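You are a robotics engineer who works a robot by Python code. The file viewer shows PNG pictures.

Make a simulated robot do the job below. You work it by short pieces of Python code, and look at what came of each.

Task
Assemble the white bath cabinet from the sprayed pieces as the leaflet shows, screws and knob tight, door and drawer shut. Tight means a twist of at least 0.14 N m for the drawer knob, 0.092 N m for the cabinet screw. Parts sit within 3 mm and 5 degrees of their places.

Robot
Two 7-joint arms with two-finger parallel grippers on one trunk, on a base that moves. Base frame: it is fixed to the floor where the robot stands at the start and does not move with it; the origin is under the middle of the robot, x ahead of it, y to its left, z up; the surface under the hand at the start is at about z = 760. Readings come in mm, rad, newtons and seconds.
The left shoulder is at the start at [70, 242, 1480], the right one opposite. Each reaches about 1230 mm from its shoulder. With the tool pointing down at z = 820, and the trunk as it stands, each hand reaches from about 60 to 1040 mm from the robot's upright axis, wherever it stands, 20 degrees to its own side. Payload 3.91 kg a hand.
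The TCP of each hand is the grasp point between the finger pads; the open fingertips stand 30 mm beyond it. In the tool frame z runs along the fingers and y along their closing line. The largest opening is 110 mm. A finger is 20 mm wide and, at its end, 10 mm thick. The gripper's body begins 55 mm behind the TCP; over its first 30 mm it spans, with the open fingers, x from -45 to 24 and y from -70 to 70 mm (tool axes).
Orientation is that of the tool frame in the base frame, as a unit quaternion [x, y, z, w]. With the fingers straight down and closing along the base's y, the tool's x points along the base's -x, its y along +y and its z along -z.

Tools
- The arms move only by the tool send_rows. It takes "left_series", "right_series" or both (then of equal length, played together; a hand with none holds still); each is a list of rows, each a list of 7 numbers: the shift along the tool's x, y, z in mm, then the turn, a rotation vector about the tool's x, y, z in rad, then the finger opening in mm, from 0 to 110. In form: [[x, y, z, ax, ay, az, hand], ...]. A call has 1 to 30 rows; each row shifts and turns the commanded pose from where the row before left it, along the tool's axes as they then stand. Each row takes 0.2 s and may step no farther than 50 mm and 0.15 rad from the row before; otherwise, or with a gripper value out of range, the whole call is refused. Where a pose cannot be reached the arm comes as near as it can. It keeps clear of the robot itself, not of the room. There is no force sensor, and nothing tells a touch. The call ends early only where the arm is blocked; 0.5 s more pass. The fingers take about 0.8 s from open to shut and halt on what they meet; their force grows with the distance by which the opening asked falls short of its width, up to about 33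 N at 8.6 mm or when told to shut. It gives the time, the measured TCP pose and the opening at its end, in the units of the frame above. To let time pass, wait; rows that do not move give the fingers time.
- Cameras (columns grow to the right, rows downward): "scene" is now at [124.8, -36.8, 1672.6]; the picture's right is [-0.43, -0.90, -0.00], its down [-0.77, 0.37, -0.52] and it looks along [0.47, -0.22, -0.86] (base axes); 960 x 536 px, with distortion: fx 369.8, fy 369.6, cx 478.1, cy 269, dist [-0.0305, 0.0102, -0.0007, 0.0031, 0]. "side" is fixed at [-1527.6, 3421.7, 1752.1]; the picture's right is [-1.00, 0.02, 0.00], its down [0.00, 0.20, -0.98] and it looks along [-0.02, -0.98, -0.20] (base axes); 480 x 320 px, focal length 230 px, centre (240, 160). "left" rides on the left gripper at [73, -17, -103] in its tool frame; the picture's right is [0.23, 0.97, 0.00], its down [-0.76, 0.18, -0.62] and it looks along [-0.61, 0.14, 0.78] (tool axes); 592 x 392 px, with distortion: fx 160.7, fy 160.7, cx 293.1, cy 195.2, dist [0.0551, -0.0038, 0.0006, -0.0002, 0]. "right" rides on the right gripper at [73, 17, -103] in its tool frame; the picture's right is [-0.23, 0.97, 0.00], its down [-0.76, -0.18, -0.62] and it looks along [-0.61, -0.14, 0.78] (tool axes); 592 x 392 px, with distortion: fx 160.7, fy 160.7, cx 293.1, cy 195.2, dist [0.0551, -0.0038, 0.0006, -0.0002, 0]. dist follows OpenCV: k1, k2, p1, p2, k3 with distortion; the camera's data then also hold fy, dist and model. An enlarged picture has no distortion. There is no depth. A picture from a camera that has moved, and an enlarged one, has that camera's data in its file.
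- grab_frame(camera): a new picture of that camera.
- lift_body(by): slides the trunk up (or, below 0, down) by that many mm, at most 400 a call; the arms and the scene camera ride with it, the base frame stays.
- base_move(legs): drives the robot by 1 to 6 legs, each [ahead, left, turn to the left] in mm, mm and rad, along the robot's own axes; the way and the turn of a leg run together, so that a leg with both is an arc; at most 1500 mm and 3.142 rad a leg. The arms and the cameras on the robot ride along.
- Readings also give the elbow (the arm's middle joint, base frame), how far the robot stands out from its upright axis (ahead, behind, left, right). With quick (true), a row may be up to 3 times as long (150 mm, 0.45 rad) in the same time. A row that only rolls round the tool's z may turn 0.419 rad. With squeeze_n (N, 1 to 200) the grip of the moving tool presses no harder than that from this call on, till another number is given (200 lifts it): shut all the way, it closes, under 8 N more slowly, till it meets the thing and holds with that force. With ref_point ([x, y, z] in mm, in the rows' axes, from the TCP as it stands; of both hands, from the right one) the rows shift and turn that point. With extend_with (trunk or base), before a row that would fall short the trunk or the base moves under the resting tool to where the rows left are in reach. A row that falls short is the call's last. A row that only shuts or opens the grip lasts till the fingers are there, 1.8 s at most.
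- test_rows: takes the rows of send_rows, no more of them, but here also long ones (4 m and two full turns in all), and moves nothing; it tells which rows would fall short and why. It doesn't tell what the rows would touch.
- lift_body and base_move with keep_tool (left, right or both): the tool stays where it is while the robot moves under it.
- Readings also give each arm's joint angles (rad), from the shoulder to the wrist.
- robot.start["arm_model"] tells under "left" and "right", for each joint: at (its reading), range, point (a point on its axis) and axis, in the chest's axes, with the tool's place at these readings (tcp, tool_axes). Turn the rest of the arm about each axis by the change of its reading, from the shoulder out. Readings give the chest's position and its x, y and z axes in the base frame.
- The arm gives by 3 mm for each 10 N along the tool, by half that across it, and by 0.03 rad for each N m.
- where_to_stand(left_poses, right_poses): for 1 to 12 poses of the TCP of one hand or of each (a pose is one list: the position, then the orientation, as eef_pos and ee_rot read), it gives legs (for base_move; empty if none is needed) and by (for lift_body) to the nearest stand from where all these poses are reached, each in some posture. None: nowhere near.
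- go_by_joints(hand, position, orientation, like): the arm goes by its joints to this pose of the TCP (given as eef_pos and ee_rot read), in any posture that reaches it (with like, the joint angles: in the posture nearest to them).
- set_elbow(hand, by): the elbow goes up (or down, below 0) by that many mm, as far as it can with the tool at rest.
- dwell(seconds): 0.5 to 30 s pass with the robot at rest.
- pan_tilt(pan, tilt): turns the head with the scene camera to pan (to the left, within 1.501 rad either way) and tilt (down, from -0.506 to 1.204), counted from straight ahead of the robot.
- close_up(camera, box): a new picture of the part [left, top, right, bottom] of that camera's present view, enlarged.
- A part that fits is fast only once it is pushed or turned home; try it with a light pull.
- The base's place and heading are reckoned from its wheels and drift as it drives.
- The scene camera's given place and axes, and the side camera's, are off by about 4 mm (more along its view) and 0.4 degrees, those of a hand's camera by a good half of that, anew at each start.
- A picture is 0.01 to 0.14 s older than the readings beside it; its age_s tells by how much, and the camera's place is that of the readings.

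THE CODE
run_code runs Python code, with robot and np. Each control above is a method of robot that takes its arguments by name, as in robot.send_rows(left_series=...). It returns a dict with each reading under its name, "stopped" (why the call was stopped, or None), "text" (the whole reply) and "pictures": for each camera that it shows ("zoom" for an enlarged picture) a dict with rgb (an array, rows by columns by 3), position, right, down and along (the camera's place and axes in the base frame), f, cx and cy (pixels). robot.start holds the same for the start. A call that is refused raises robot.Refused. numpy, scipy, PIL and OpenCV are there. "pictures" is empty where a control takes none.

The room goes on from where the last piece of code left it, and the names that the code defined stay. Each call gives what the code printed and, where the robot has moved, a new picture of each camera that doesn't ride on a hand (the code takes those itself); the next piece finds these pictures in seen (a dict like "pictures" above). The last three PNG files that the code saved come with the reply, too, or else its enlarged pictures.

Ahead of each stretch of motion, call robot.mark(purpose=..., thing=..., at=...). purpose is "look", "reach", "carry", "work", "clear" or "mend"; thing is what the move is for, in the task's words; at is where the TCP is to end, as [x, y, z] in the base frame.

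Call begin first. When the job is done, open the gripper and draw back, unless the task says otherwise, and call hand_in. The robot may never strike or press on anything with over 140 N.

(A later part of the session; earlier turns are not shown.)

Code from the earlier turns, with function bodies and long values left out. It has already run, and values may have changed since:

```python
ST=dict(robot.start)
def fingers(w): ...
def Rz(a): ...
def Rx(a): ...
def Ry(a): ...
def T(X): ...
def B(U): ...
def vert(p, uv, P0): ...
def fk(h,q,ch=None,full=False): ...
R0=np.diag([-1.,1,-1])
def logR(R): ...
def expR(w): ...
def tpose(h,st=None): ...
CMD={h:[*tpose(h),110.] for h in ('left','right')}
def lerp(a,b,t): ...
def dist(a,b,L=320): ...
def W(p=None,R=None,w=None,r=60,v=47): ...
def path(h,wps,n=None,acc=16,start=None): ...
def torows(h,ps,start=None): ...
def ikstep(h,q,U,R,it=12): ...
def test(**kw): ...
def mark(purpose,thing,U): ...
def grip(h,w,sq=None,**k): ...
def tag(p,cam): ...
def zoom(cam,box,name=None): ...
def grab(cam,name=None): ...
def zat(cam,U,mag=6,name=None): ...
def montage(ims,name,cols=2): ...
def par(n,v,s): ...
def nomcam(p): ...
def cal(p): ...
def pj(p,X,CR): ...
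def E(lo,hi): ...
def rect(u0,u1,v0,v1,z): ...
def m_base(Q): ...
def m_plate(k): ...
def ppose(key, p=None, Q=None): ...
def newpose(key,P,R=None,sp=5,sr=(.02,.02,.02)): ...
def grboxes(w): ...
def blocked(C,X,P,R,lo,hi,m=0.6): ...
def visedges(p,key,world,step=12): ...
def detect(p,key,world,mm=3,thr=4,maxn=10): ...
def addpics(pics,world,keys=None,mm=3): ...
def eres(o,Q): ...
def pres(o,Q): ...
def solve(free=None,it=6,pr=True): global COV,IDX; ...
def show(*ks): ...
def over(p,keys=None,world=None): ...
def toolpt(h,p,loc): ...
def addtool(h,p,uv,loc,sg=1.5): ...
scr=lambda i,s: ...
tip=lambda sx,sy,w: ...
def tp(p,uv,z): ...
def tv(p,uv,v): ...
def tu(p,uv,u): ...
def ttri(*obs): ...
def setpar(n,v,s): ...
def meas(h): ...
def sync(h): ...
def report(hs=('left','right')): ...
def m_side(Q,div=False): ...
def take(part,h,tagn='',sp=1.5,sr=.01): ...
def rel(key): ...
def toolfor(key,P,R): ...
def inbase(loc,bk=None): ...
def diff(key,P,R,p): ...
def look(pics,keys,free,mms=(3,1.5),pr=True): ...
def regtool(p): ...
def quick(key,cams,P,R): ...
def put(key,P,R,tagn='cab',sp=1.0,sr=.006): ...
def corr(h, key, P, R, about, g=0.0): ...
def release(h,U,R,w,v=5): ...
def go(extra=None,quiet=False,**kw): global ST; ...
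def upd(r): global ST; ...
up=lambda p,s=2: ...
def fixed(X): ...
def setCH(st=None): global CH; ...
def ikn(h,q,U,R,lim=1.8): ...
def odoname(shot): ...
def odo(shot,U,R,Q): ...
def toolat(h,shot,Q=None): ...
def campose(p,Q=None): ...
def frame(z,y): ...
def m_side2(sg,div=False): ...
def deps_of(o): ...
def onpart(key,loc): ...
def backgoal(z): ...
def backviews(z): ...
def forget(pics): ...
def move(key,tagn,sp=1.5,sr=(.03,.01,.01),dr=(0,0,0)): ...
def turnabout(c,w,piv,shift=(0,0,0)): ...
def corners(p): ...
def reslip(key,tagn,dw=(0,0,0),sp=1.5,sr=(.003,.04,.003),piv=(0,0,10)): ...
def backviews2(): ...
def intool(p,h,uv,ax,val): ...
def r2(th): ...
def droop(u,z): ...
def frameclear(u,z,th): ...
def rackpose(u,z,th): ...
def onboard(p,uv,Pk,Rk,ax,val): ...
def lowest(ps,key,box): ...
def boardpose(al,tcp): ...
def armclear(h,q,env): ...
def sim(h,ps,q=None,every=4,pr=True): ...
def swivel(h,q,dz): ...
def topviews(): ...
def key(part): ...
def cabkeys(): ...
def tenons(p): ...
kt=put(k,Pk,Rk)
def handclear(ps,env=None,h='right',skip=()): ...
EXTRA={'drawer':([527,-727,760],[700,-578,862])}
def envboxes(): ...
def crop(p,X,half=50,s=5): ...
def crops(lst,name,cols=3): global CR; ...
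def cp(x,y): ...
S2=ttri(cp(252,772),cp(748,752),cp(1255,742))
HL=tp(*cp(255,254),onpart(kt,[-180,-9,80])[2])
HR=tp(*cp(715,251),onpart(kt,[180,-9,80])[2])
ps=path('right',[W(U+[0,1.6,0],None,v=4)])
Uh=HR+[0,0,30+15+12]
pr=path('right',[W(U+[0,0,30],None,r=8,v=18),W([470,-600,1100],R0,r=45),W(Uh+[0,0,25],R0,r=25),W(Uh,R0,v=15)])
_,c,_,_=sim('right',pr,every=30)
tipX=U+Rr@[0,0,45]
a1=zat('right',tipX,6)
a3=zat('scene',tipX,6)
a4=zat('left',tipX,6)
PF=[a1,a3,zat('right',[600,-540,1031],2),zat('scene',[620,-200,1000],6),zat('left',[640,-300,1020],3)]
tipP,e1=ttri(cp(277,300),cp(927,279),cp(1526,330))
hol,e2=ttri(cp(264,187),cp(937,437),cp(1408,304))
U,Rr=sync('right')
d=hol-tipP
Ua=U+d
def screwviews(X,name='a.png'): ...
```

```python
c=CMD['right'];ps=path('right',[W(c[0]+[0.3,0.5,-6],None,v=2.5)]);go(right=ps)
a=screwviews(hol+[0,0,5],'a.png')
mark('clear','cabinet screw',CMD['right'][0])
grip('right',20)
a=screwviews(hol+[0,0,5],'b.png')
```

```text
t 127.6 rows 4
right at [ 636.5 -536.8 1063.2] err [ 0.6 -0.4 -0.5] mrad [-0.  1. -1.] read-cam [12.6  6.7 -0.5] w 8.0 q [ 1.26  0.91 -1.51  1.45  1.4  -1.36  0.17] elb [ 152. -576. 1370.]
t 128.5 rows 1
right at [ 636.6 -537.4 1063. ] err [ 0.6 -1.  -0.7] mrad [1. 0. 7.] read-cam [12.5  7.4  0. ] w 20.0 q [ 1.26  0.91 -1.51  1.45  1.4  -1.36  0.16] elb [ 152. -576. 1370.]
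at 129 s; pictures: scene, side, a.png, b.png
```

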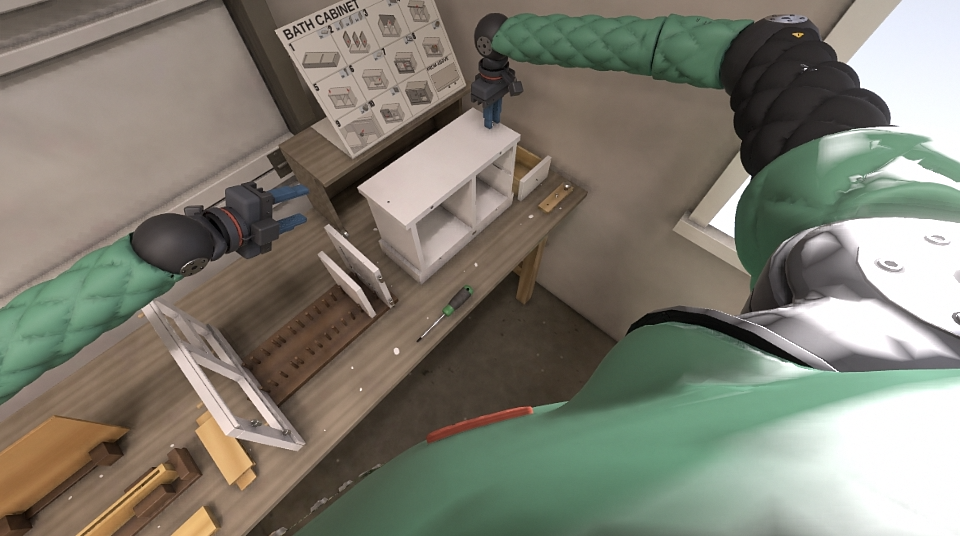

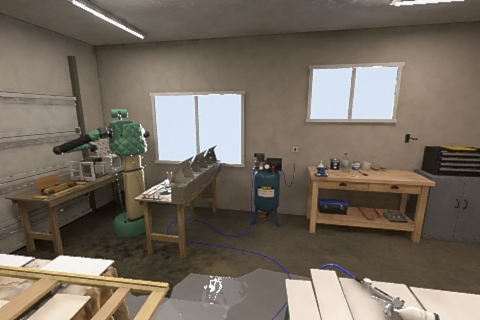

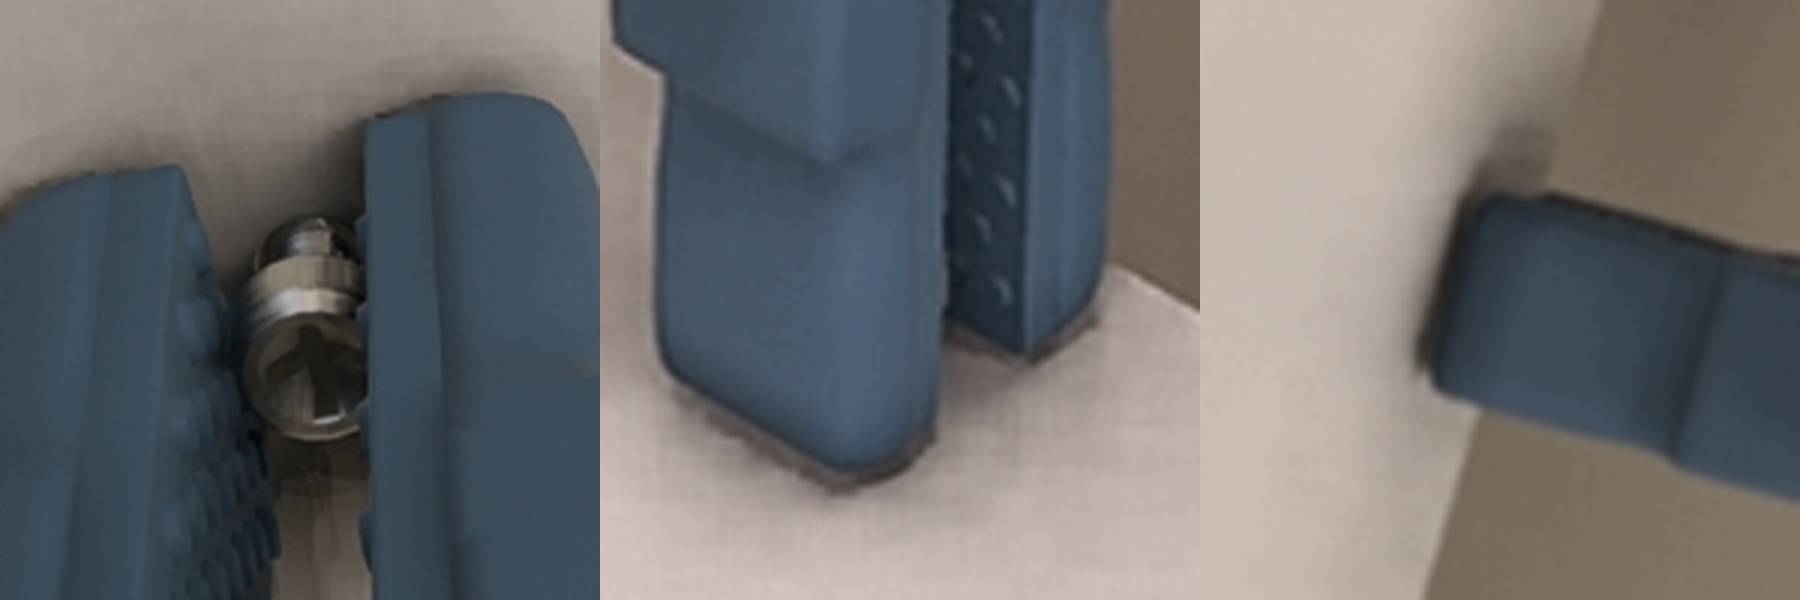

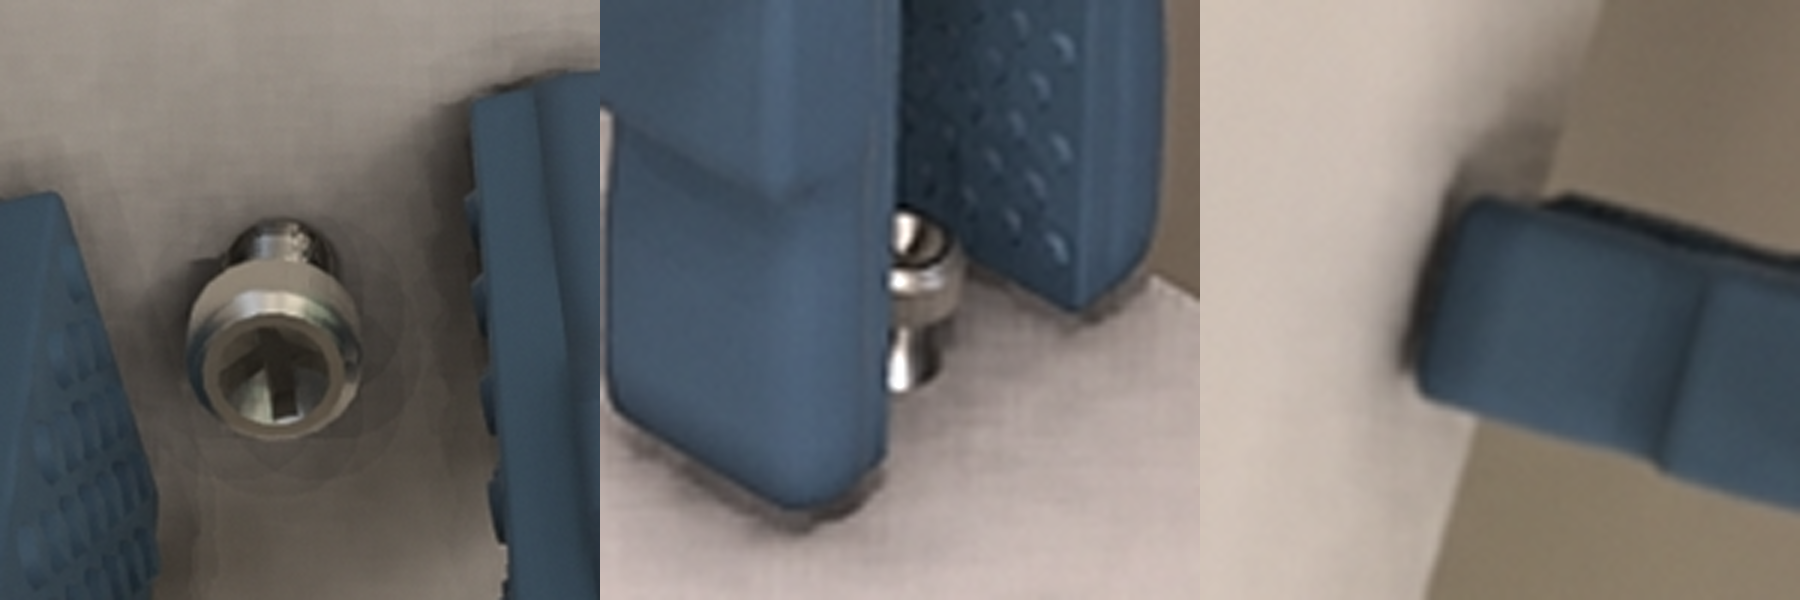

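```python
HR1=ttri(cp(274,376),cp(915,235));print(HR1)
U,Rr=sync('right');Ug=S2[0]+[0,0,30-6.5];Uh=Ug+[0,0,25]
pr=path('right',[W(U+[0,0,45],None,r=22,v=25),W([470,-610,1100],R0,r=45),W(Ug+[0,0,120],R0,r=50),W(Uh,R0,18,v=35)])
_,c,_,_=sim('right',pr,every=30);print(handclear(pr[2:]));assert c>20
mark('reach','cabinet screw',Ug);go(right=pr)
a1=zat('right',S2[0],6);a3=zat('scene',S2[0]+[0,0,20],6)
crops([(a1,S2[0],100,3),(a3,S2[0],50,6)],'a.png')
```

```text
(array([ 635.1, -539.4, 1040.9]), [0.3, 0.3])
13 [ 465. -668.  832.] [ 0.98  1.05 -1.59  1.27  1.43 -0.97 -0.11] elb [  52. -584. 1313.] wr [ 456. -665. 1029.] (51, 'fore-wall') 
right min clearance (29, 'upper-win') max err 0.001 limit margin 0.6
(40, 'table', 11)
t 131.8 rows 14
right at [ 464.2 -667.   831.6] err [-0.8  0.9  0. ] mrad [ 0. -8. -2.] read-cam [13.2  4.6 -0.3] w 17.7 q [ 0.98  1.02 -1.58  1.25  1.42 -0.98 -0.11] elb [  58. -582. 1306.]
at 132 s; pictures: scene, side, a.png
```

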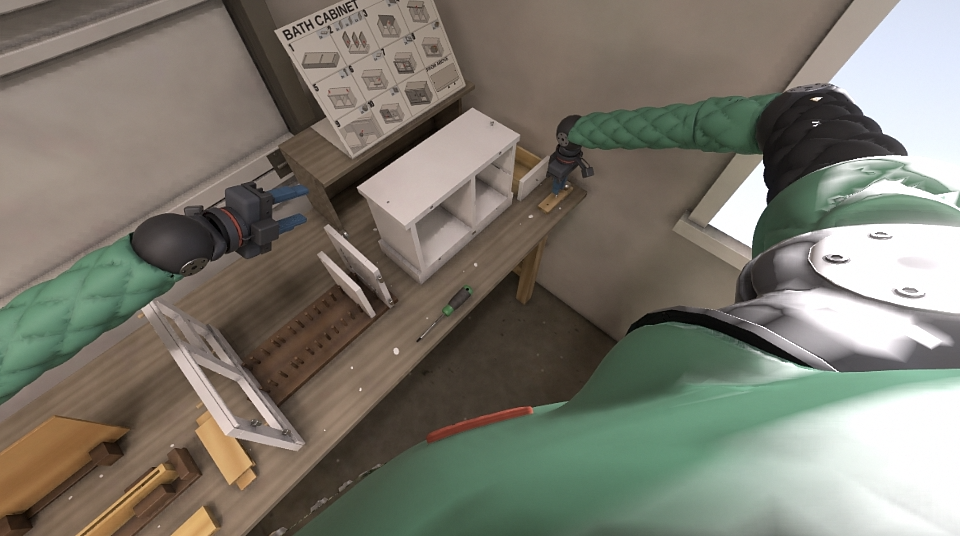

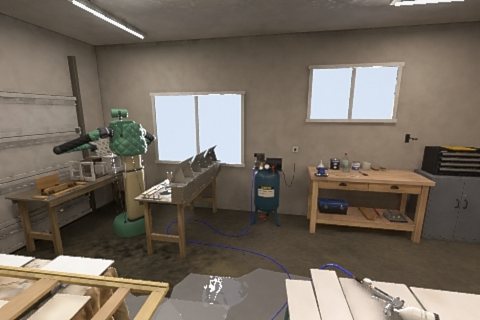

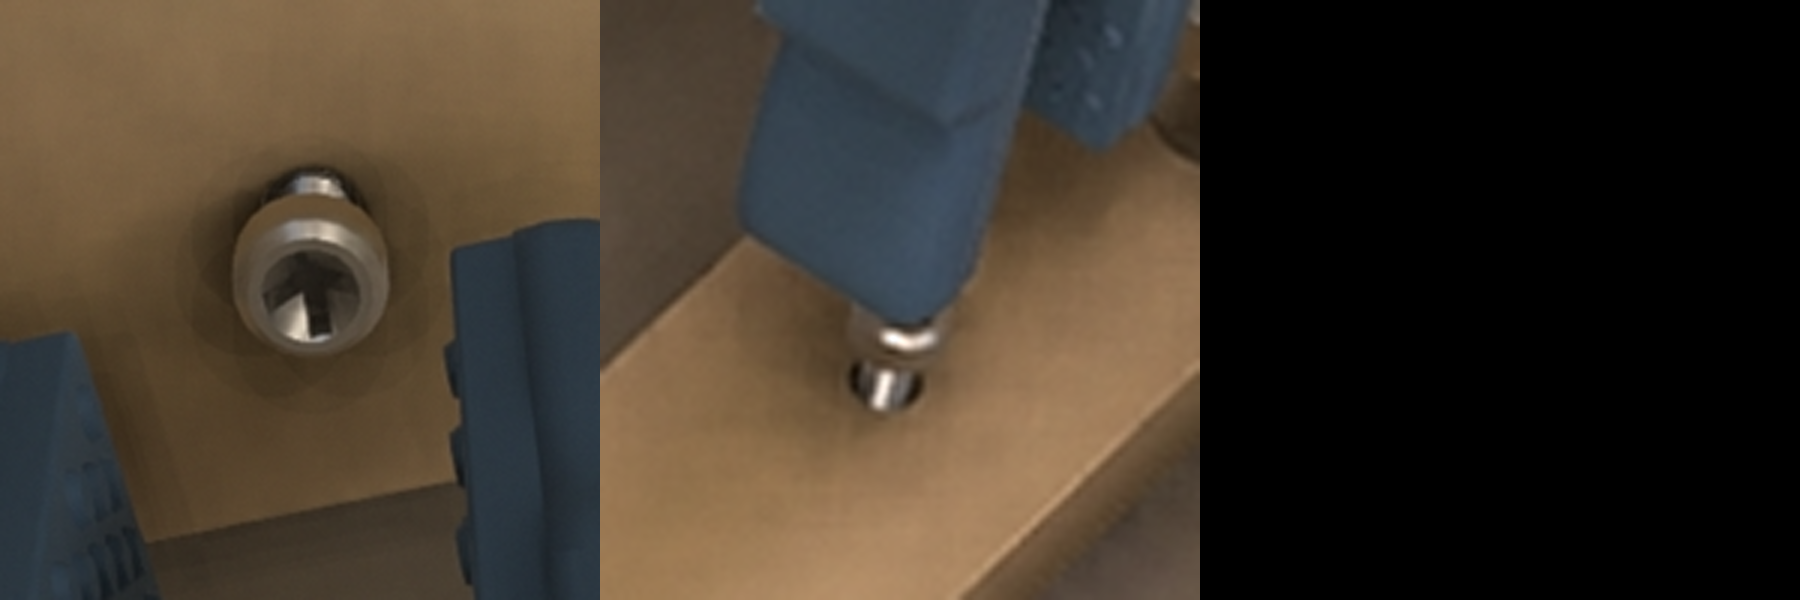

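```python
import inspect
p=grab('scene','s.png')
a=screwviews(S2[0]+[0,0,0],'a.png')
report()
```

```text
left at [ 637.6    8.6 1170.6] err [-2.4 -1.4  0.6] mrad [-2.  0.  7.] read-cam [2.8 7.9 0.1] w 50.1 q [ 0.89  0.98 -1.26  2.23  0.75 -0.54 -1.25] elb [ 552.  682. 1280.]
right at [ 464.2 -667.   831.6] err [-0.8  0.9  0. ] mrad [ 0. -8. -2.] read-cam [13.2  4.6 -0.3] w 17.7 q [ 0.98  1.02 -1.58  1.25  1.42 -0.98 -0.11] elb [  58. -582. 1306.]
at 132 s; pictures: s.png, a.png
```

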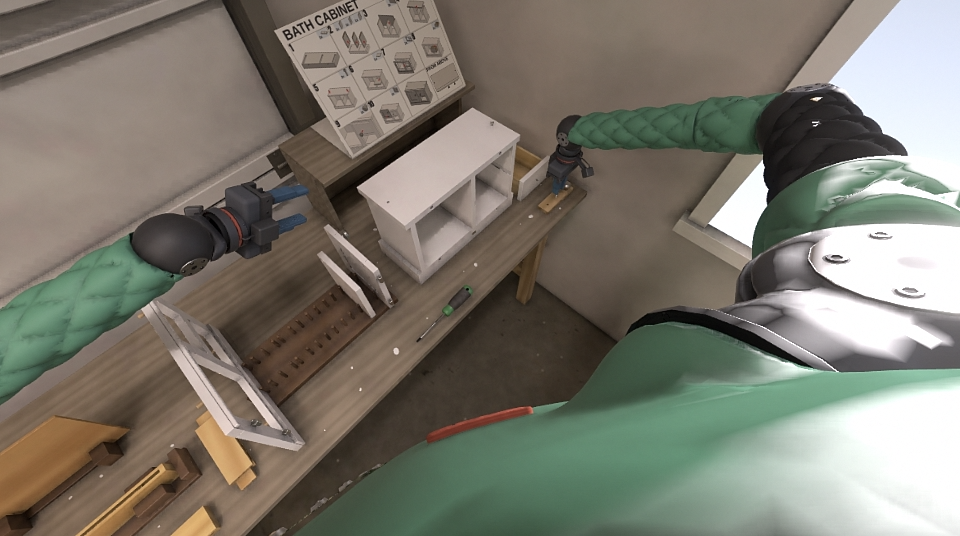

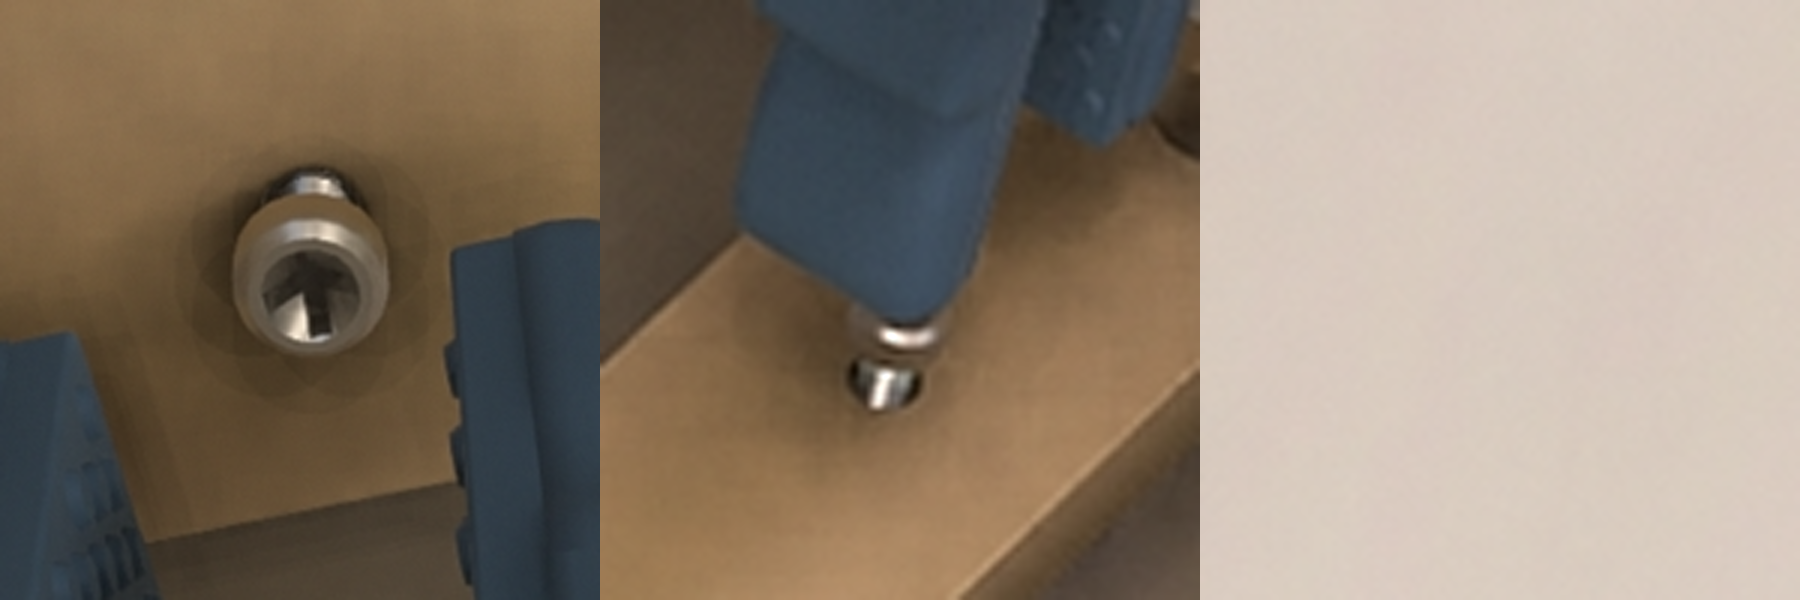

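```python
print(tp(*cp(311,296),783.1))
sync('right')
Ug=S2[0]+[0,0,23.5]
mark('reach','cabinet screw',Ug)
go(right=path('right',[W(Ug,R0,18,v=12)]))
a=screwviews(S2[0],'a.png')
```

```text
[ 464.85 -667.26  783.1 ]
t 132.8 rows 3
right at [ 465.3 -668.1  806.9] err [ 0.3 -0.2  0.3] mrad [ 3.  5. -2.] read-cam [14.3  4.2 -0.3] w 17.7 q [ 0.96  0.99 -1.57  1.2   1.42 -0.97 -0.13] elb [  73. -577. 1291.]
at 133 s; pictures: scene, side, a.png
```

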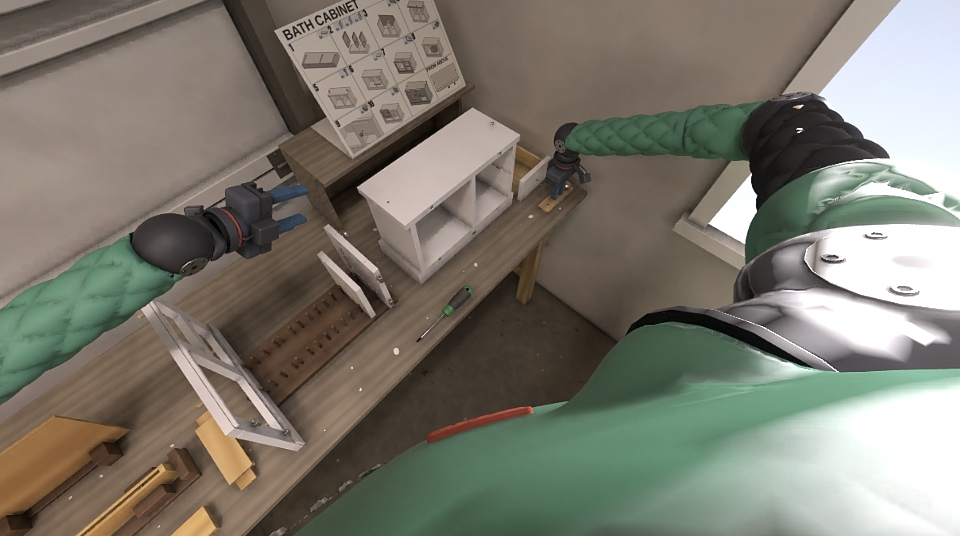

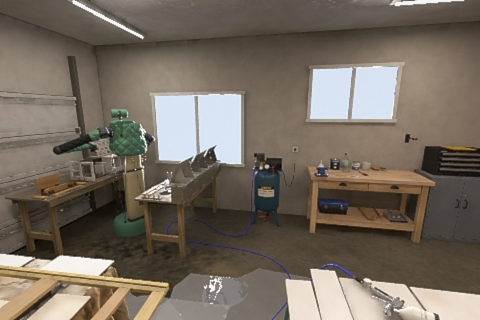

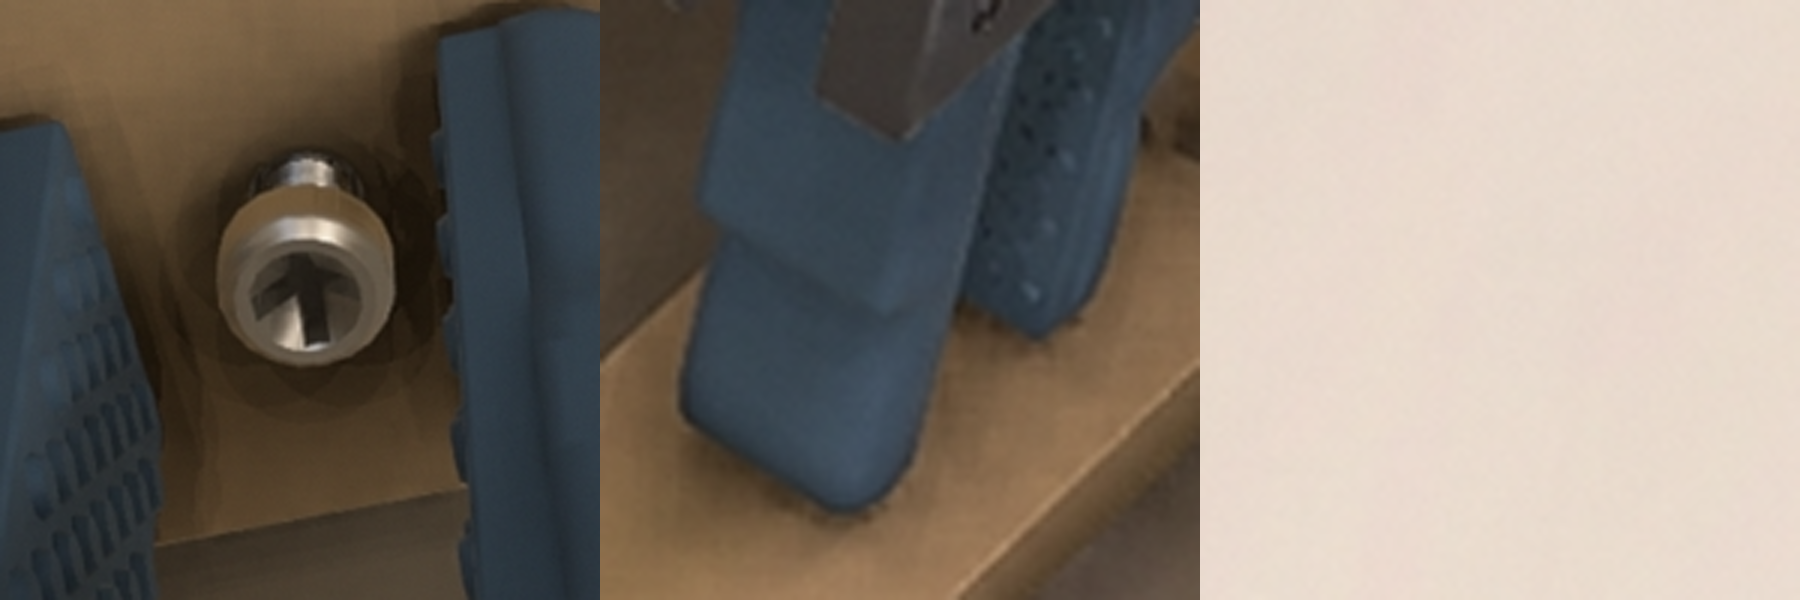

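```python
p,uv=cp(306,303);X=intool(p,'right',uv,2,23.8);print(X)
```

```text
[-0.1  0.3 23.8]
at 133 s; pictures: none, as the robot has not moved
```

```python
grip('right',0,sq=200)
Uh=HL+[0,0,57]
ps=path('right',[W(CMD['right'][0]+[0,0,45],R0,0,r=15,v=20),W([470,-600,1100],R0,0,r=120),W(Uh+[-40,-60,25],R0,0,r=50),W(Uh,R0,0,v=30)])
sim('right',ps,every=4);print(handclear(ps))
```

```text
t 133.5 rows 1
right at [ 465.3 -668.4  806.6] err [ 0.3 -0.5  0. ] mrad [ 4.  6. -2.] read-cam [14.4  4.2 -0.2] w 7.9 q [ 0.96  0.99 -1.57  1.19  1.43 -0.97 -0.13] elb [  71. -573. 1291.]
3 [ 466. -656.  894.] [ 1.03  1.12 -1.56  1.4   1.41 -1.06 -0.05] elb [  28. -595. 1342.] wr [ 457. -653. 1091.] (45, 'upper-win') 
7 [ 476. -591. 1061.] [ 1.18  1.23 -1.51  1.7   1.4  -1.29  0.12] elb [ -12. -610. 1403.] wr [ 467. -588. 1258.] (30, 'upper-win') 
11 [ 529. -430. 1106.] [ 1.24  1.1  -1.49  1.89  1.35 -1.41  0.44] elb [  60. -602. 1393.] wr [ 520. -426. 1303.] (38, 'upper-win') 
15 [ 589. -260. 1111.] [ 1.25  0.85 -1.5   1.94  1.31 -1.48  0.73] elb [ 186. -561. 1362.] wr [ 580. -257. 1308.] (90, 'upper-win') 
19 [ 635. -178. 1088.] [ 1.24  0.68 -1.52  1.86  1.27 -1.49  0.82] elb [ 262. -514. 1337.] wr [ 626. -175. 1285.] (168, 'upper-win') 
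right min clearance (30, 'upper-win') max err 0.001 limit margin 0.52
(22, 'table', 0)
at 134 s; pictures: scene, side
```

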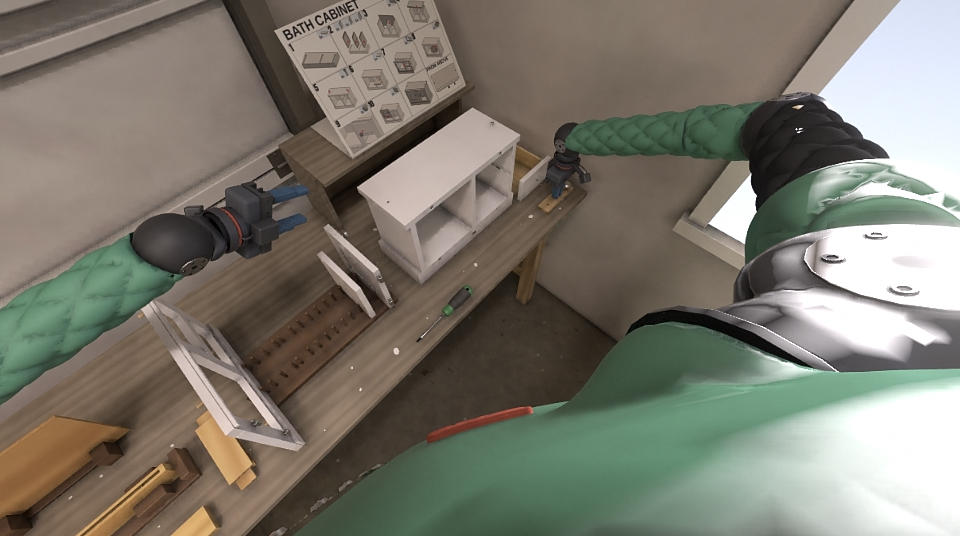

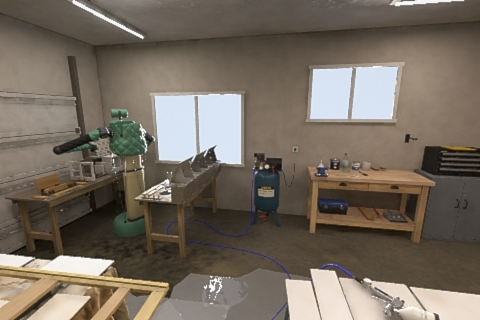

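```python
ps=path('right',[W(CMD['right'][0]+[0,0,45],R0,0,r=15,v=20),W([480,-540,1090],R0,0,r=120),W(Uh+[-40,-60,20],R0,0,r=50),W(Uh,R0,0,v=30)])
print(sim('right',ps,pr=False)[1:],handclear(ps[3:]))
mark('carry','cabinet screw',HL+[0,0,32])
go(right=ps)
a=screwviews(HL+[0,0,7],'a.png')
```

```text
(32, np.float64(0.00017033955805804602), np.float64(0.5179378217668966)) (27, 'top@cab', 15)
t 138.4 rows 19
right at [ 637.6 -177.6 1086.7] err [ 2.3  0.3 -1.6] mrad [ 1.  6. -2.] read-cam [6.1 7.8 0.1] w 7.9 q [ 1.25  0.65 -1.54  1.84  1.28 -1.48  0.81] elb [ 273. -508. 1337.]
at 138 s; pictures: scene, side, a.png
```

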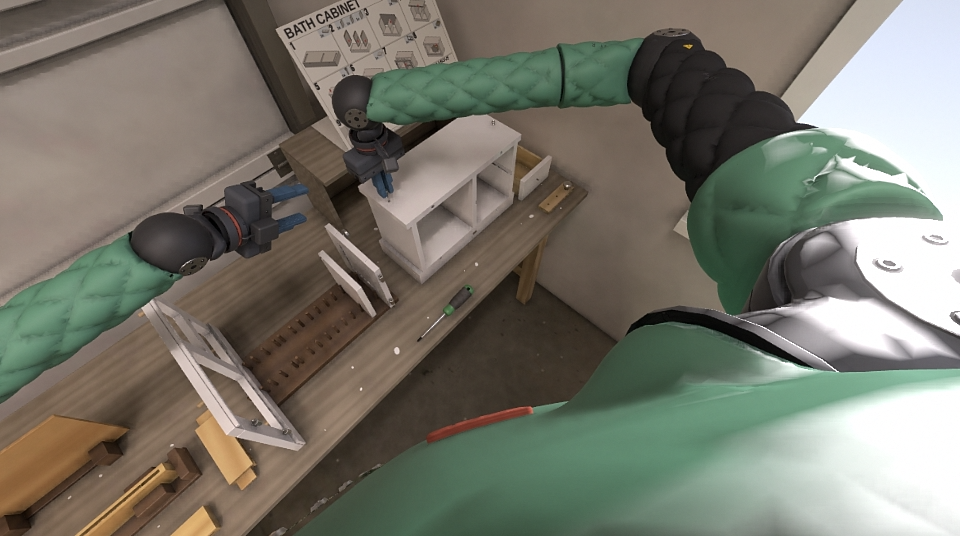

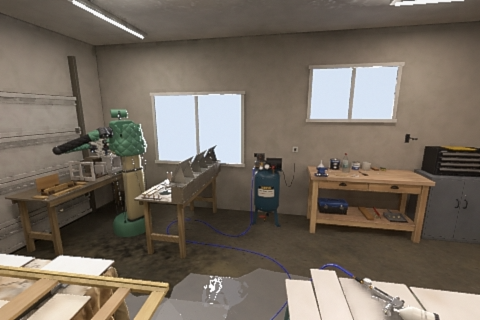

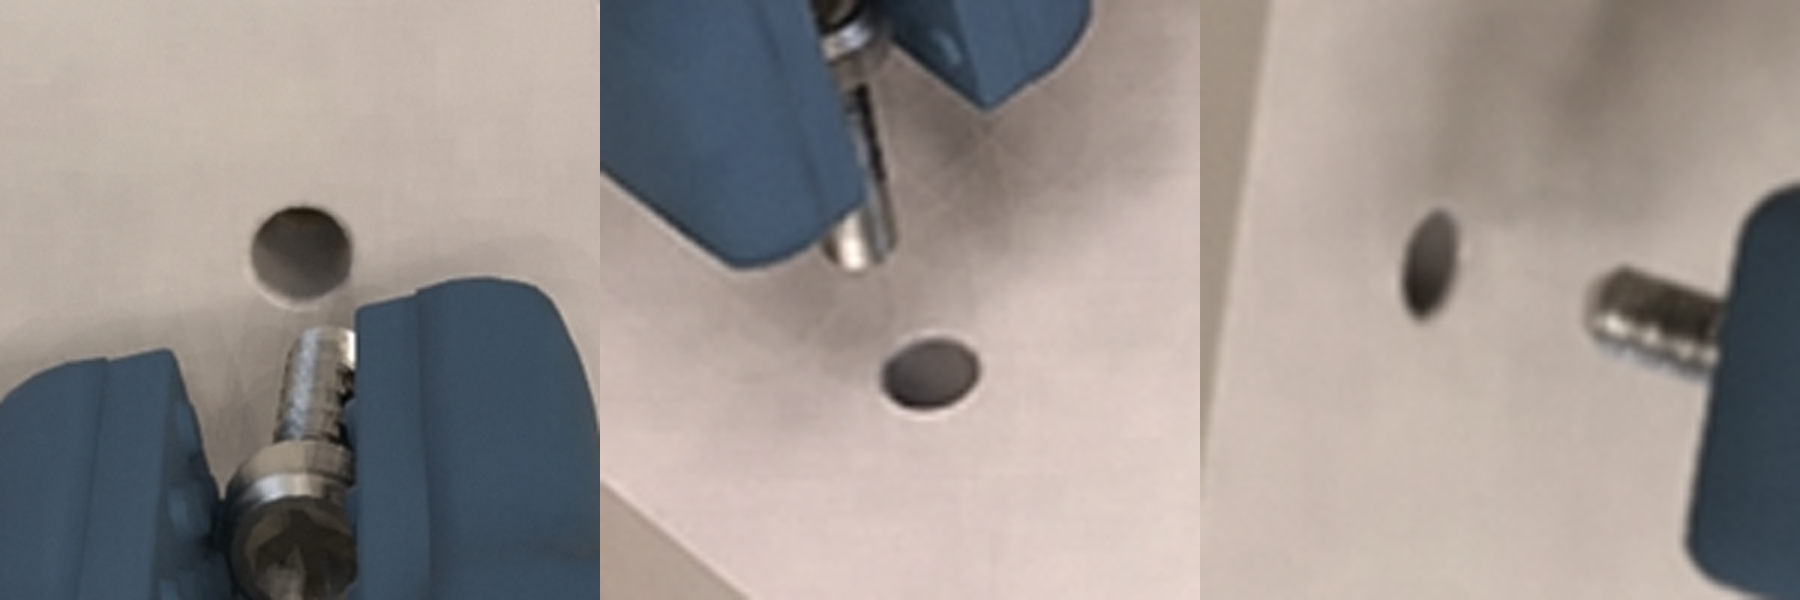

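```python
tip=ttri(cp(325,360),cp(859,245),cp(1608,303));hole=ttri(cp(301,255),cp(931,373),cp(1432,264))
head=ttri(cp(297,548),cp(838,-0+0)) if False else None
U,R=meas('right');print(tip,hole,'tip in tool',((tip[0]-U)@R).round(1))
print('head',intool(*[cp(297,548)[0],'right',cp(297,548)[1]],2,23.6))
for pr in [(0,1),(0,2),(1,2)]:
    t=[cp(325,360),cp(859,245),cp(1608,303)];hh=[cp(301,255),cp(931,373),cp(1432,264)]
    print(pr,ttri(*[t[i] for i in pr])[0]-ttri(*[hh[i] for i in pr])[0])
```

```text
(array([ 636.6, -176.9, 1044.6]), [0.3, 0.6, 0.9]) (array([ 635.4, -178.2, 1032.3]), [0.2, 0.7, 0.8]) tip in tool [ 0.8  0.7 42.1]
head [ 0.4 -0.8 23.6]
(0, 1) [ 1.2  1.4 12.3]
(0, 2) [ 1.1  1.2 12.1]
(1, 2) [ 1.2  1.6 12.4]
at 138 s; pictures: none, as the robot has not moved
```

```python
U,R=sync('right');tl=(tip[0]-U)@R
Rn=expR(np.array([-0.07,0,0]))@R0
Un=hole[0]+[0,0,2.0]-Rn@tl
go(right=path('right',[W(Un,Rn,0,v=10)]))
a=screwviews(HL+[0,0,3],'a.png')
```

```text
t 139.6 rows 4
right at [ 635.5 -176.4 1076.6] err [-0.7 -0.5  0.3] mrad [-7. -0. -3.] read-cam [ 5.6  7.3 -0.2] w 7.9 q [ 1.26  0.63 -1.58  1.84  1.22 -1.51  0.85] elb [ 282. -506. 1341.]
at 140 s; pictures: scene, side, a.png
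```

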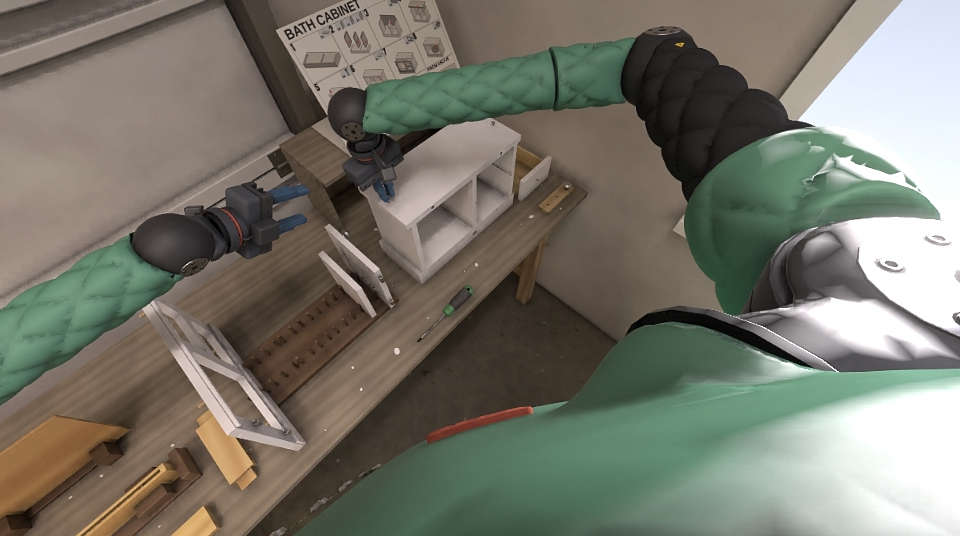

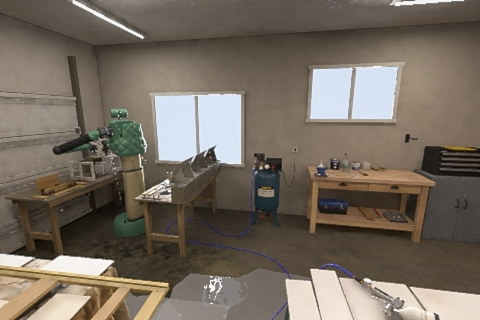

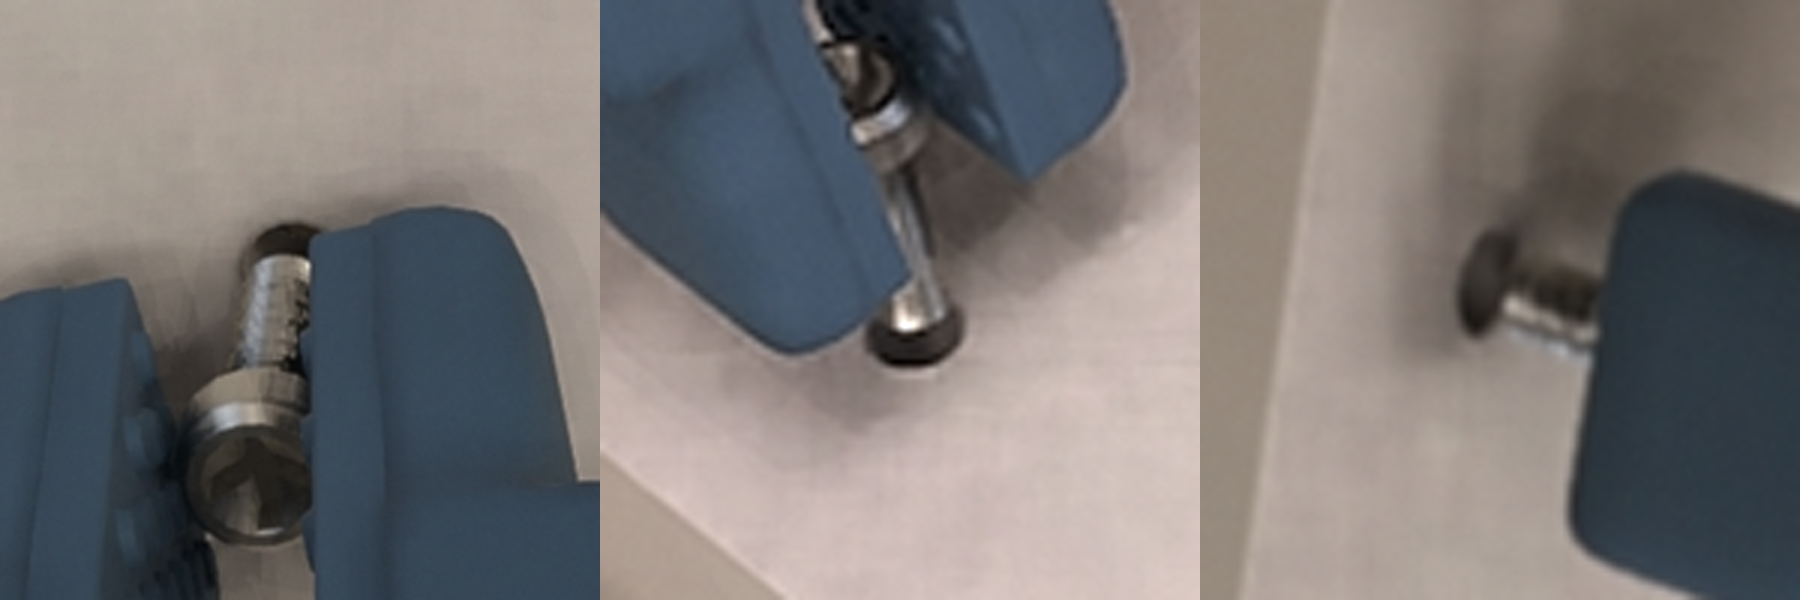

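```python
t=[cp(284,287),cp(921,309),cp(1520,291)];hh=[cp(289,270),cp(914,333),cp(1489,283)]
print(ttri(*t),ttri(*hh))
for pr in [(0,1),(0,2),(1,2)]:
    print(pr,ttri(*[t[i] for i in pr])[0]-ttri(*[hh[i] for i in pr])[0])
```

```text
(array([ 635.1, -179. , 1033.8]), [0.5, 0.6, 1.1]) (array([ 635.2, -178.5, 1032. ]), [0.6, 0.8, 1.1])
(0, 1) [-0.4 -0.3  2.2]
(0, 2) [ 0.1 -0.2  1.9]
(1, 2) [-0.1 -0.9  1.5]
at 140 s; pictures: none, as the robot has not moved
```

```python
U,R=sync('right')
go(right=path('right',[W(U+[0.1,0.4,-4],R,0,v=4,r=1),W([U[0]+0.1,U[1]+0.4,1064],R,0,v=6)]))
a=screwviews(HL+[0,0,3],'a.png')
```

```text
t 140.6 rows 3
right at [ 637.6 -175.9 1063.4] err [ 2.   0.1 -0.6] mrad [1. 0. 0.] read-cam [ 5.3  7.8 -0.2] w 7.9 q [ 1.25  0.63 -1.58  1.83  1.21 -1.5   0.84] elb [ 283. -499. 1334.]
at 141 s; pictures: scene, side, a.png
```

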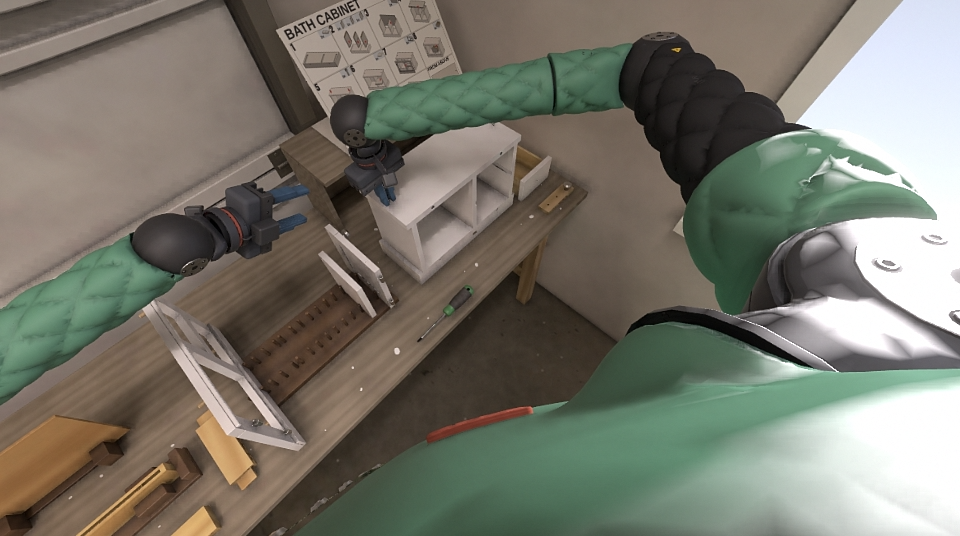

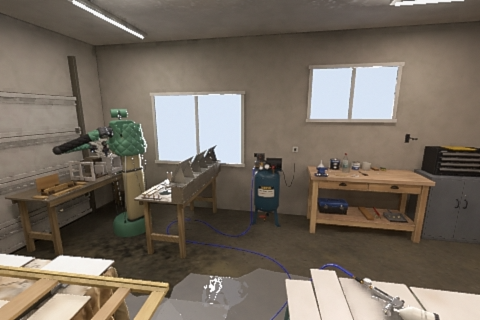

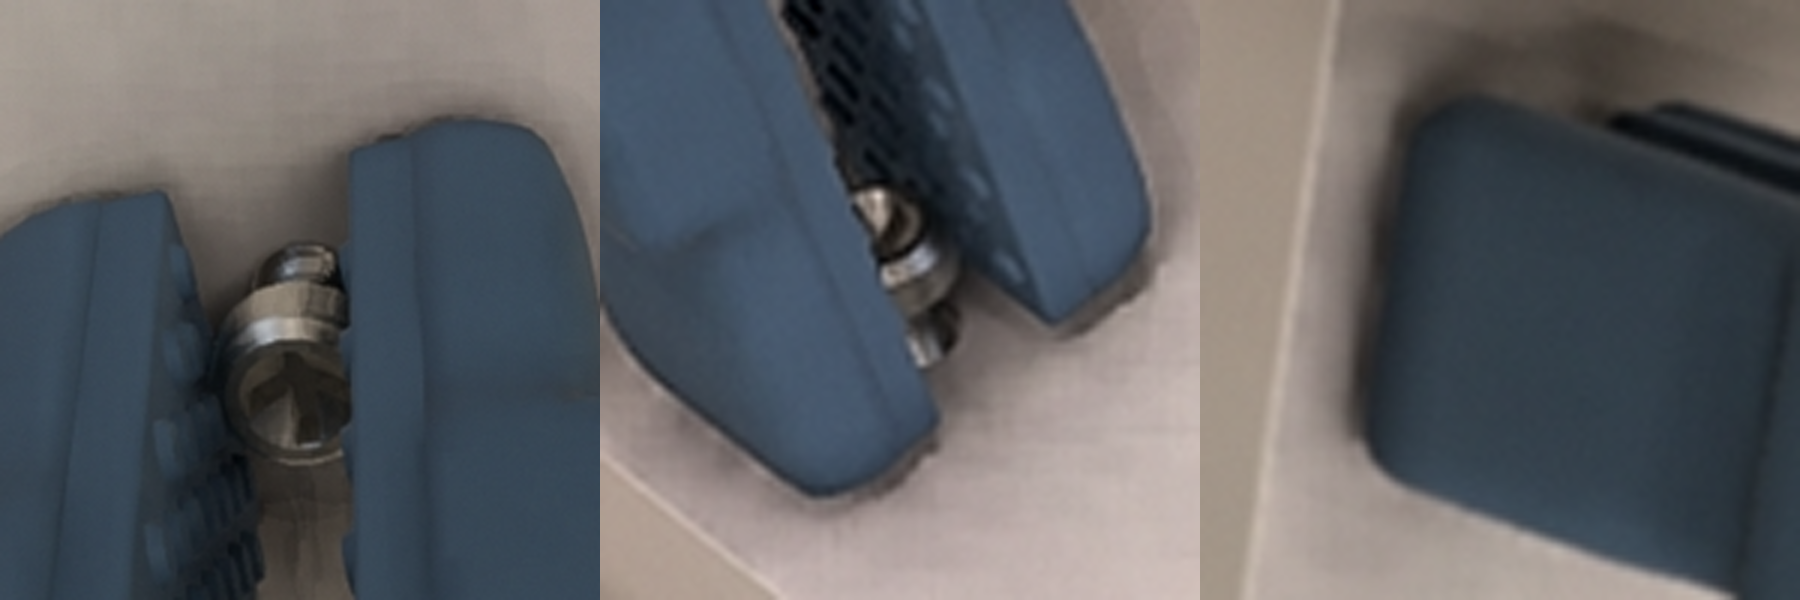

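```python
p1=zat('scene',[440,-185,778],6);p2=zat('scene',[441,-70,768],6)
crops([(p1,[440,-185,778],200,2.2),(p2,[441,-70,768],200,2.2)],'a.png',cols=2)
print(p1['rgb'].shape)
print(EXTRA)
```

```text
(538, 960, 3)
{'drawer': ([527, -727, 760], [700, -578, 862])}
at 141 s; pictures: a.png
```

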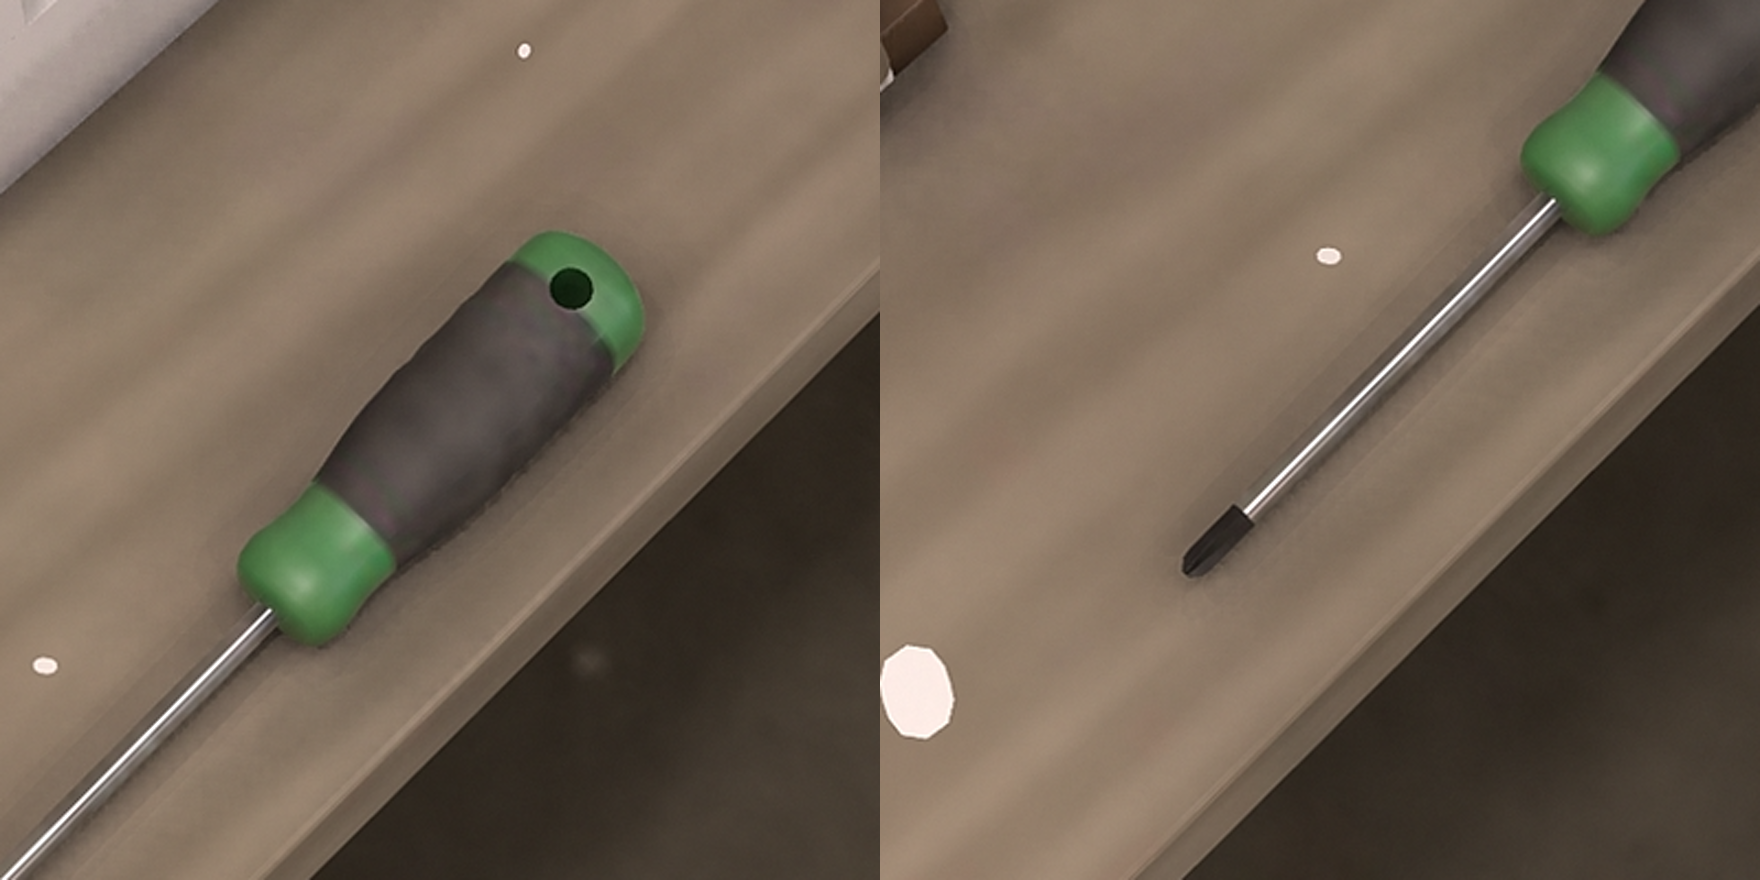

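```python
for nm,a,b in [('collar',(238,570),(325,645)),('neck',(272,523),(360,603)),('gd',(314,484),(396,566)),('mid',(365,408),(470,505)),('mid2',(440,325),(545,440)),('cap',(510,260),(617,372)),('cap2',(545,232),(645,325))]:
    A_=tp(*cp(*a),774);B_=tp(*cp(*b),774);print(nm,A_.round(1),B_.round(1),np.linalg.norm(A_-B_).round(1))
print('end',tp(*cp(610,255),776))
RLa=frame([0,0,-1],[1,0,0]);RLb=frame([0,0,-1],[-1,0,0]);print(RLa,RLb)
```

```text
collar [ 452.  -137.9  774. ] [ 427.4 -137.9  774. ] 24.6
neck [ 454.2 -149.9  774. ] [ 428.5 -149.2  774. ] 25.7
gd [ 454. -162.  774.] [ 428.8 -160.   774. ] 25.3
mid [ 458.4 -181.4  774. ] [ 427.1 -180.   774. ] 31.3
mid2 [ 460.2 -205.8  774. ] [ 425.8 -201.   774. ] 34.8
cap [ 459.9 -226.8  774. ] [ 425.4 -222.5  774. ] 34.8
cap2 [ 459.  -236.6  774. ] [ 428.5 -234.5  774. ] 30.6
end [ 444.36 -240.98  776.  ]
[[-0.  1.  0.]
 [ 1.  0.  0.]
 [ 0.  0. -1.]] [[-0. -1.  0.]
 [-1.  0.  0.]
 [-0.  0. -1.]]
at 141 s; pictures: none, as the robot has not moved
```

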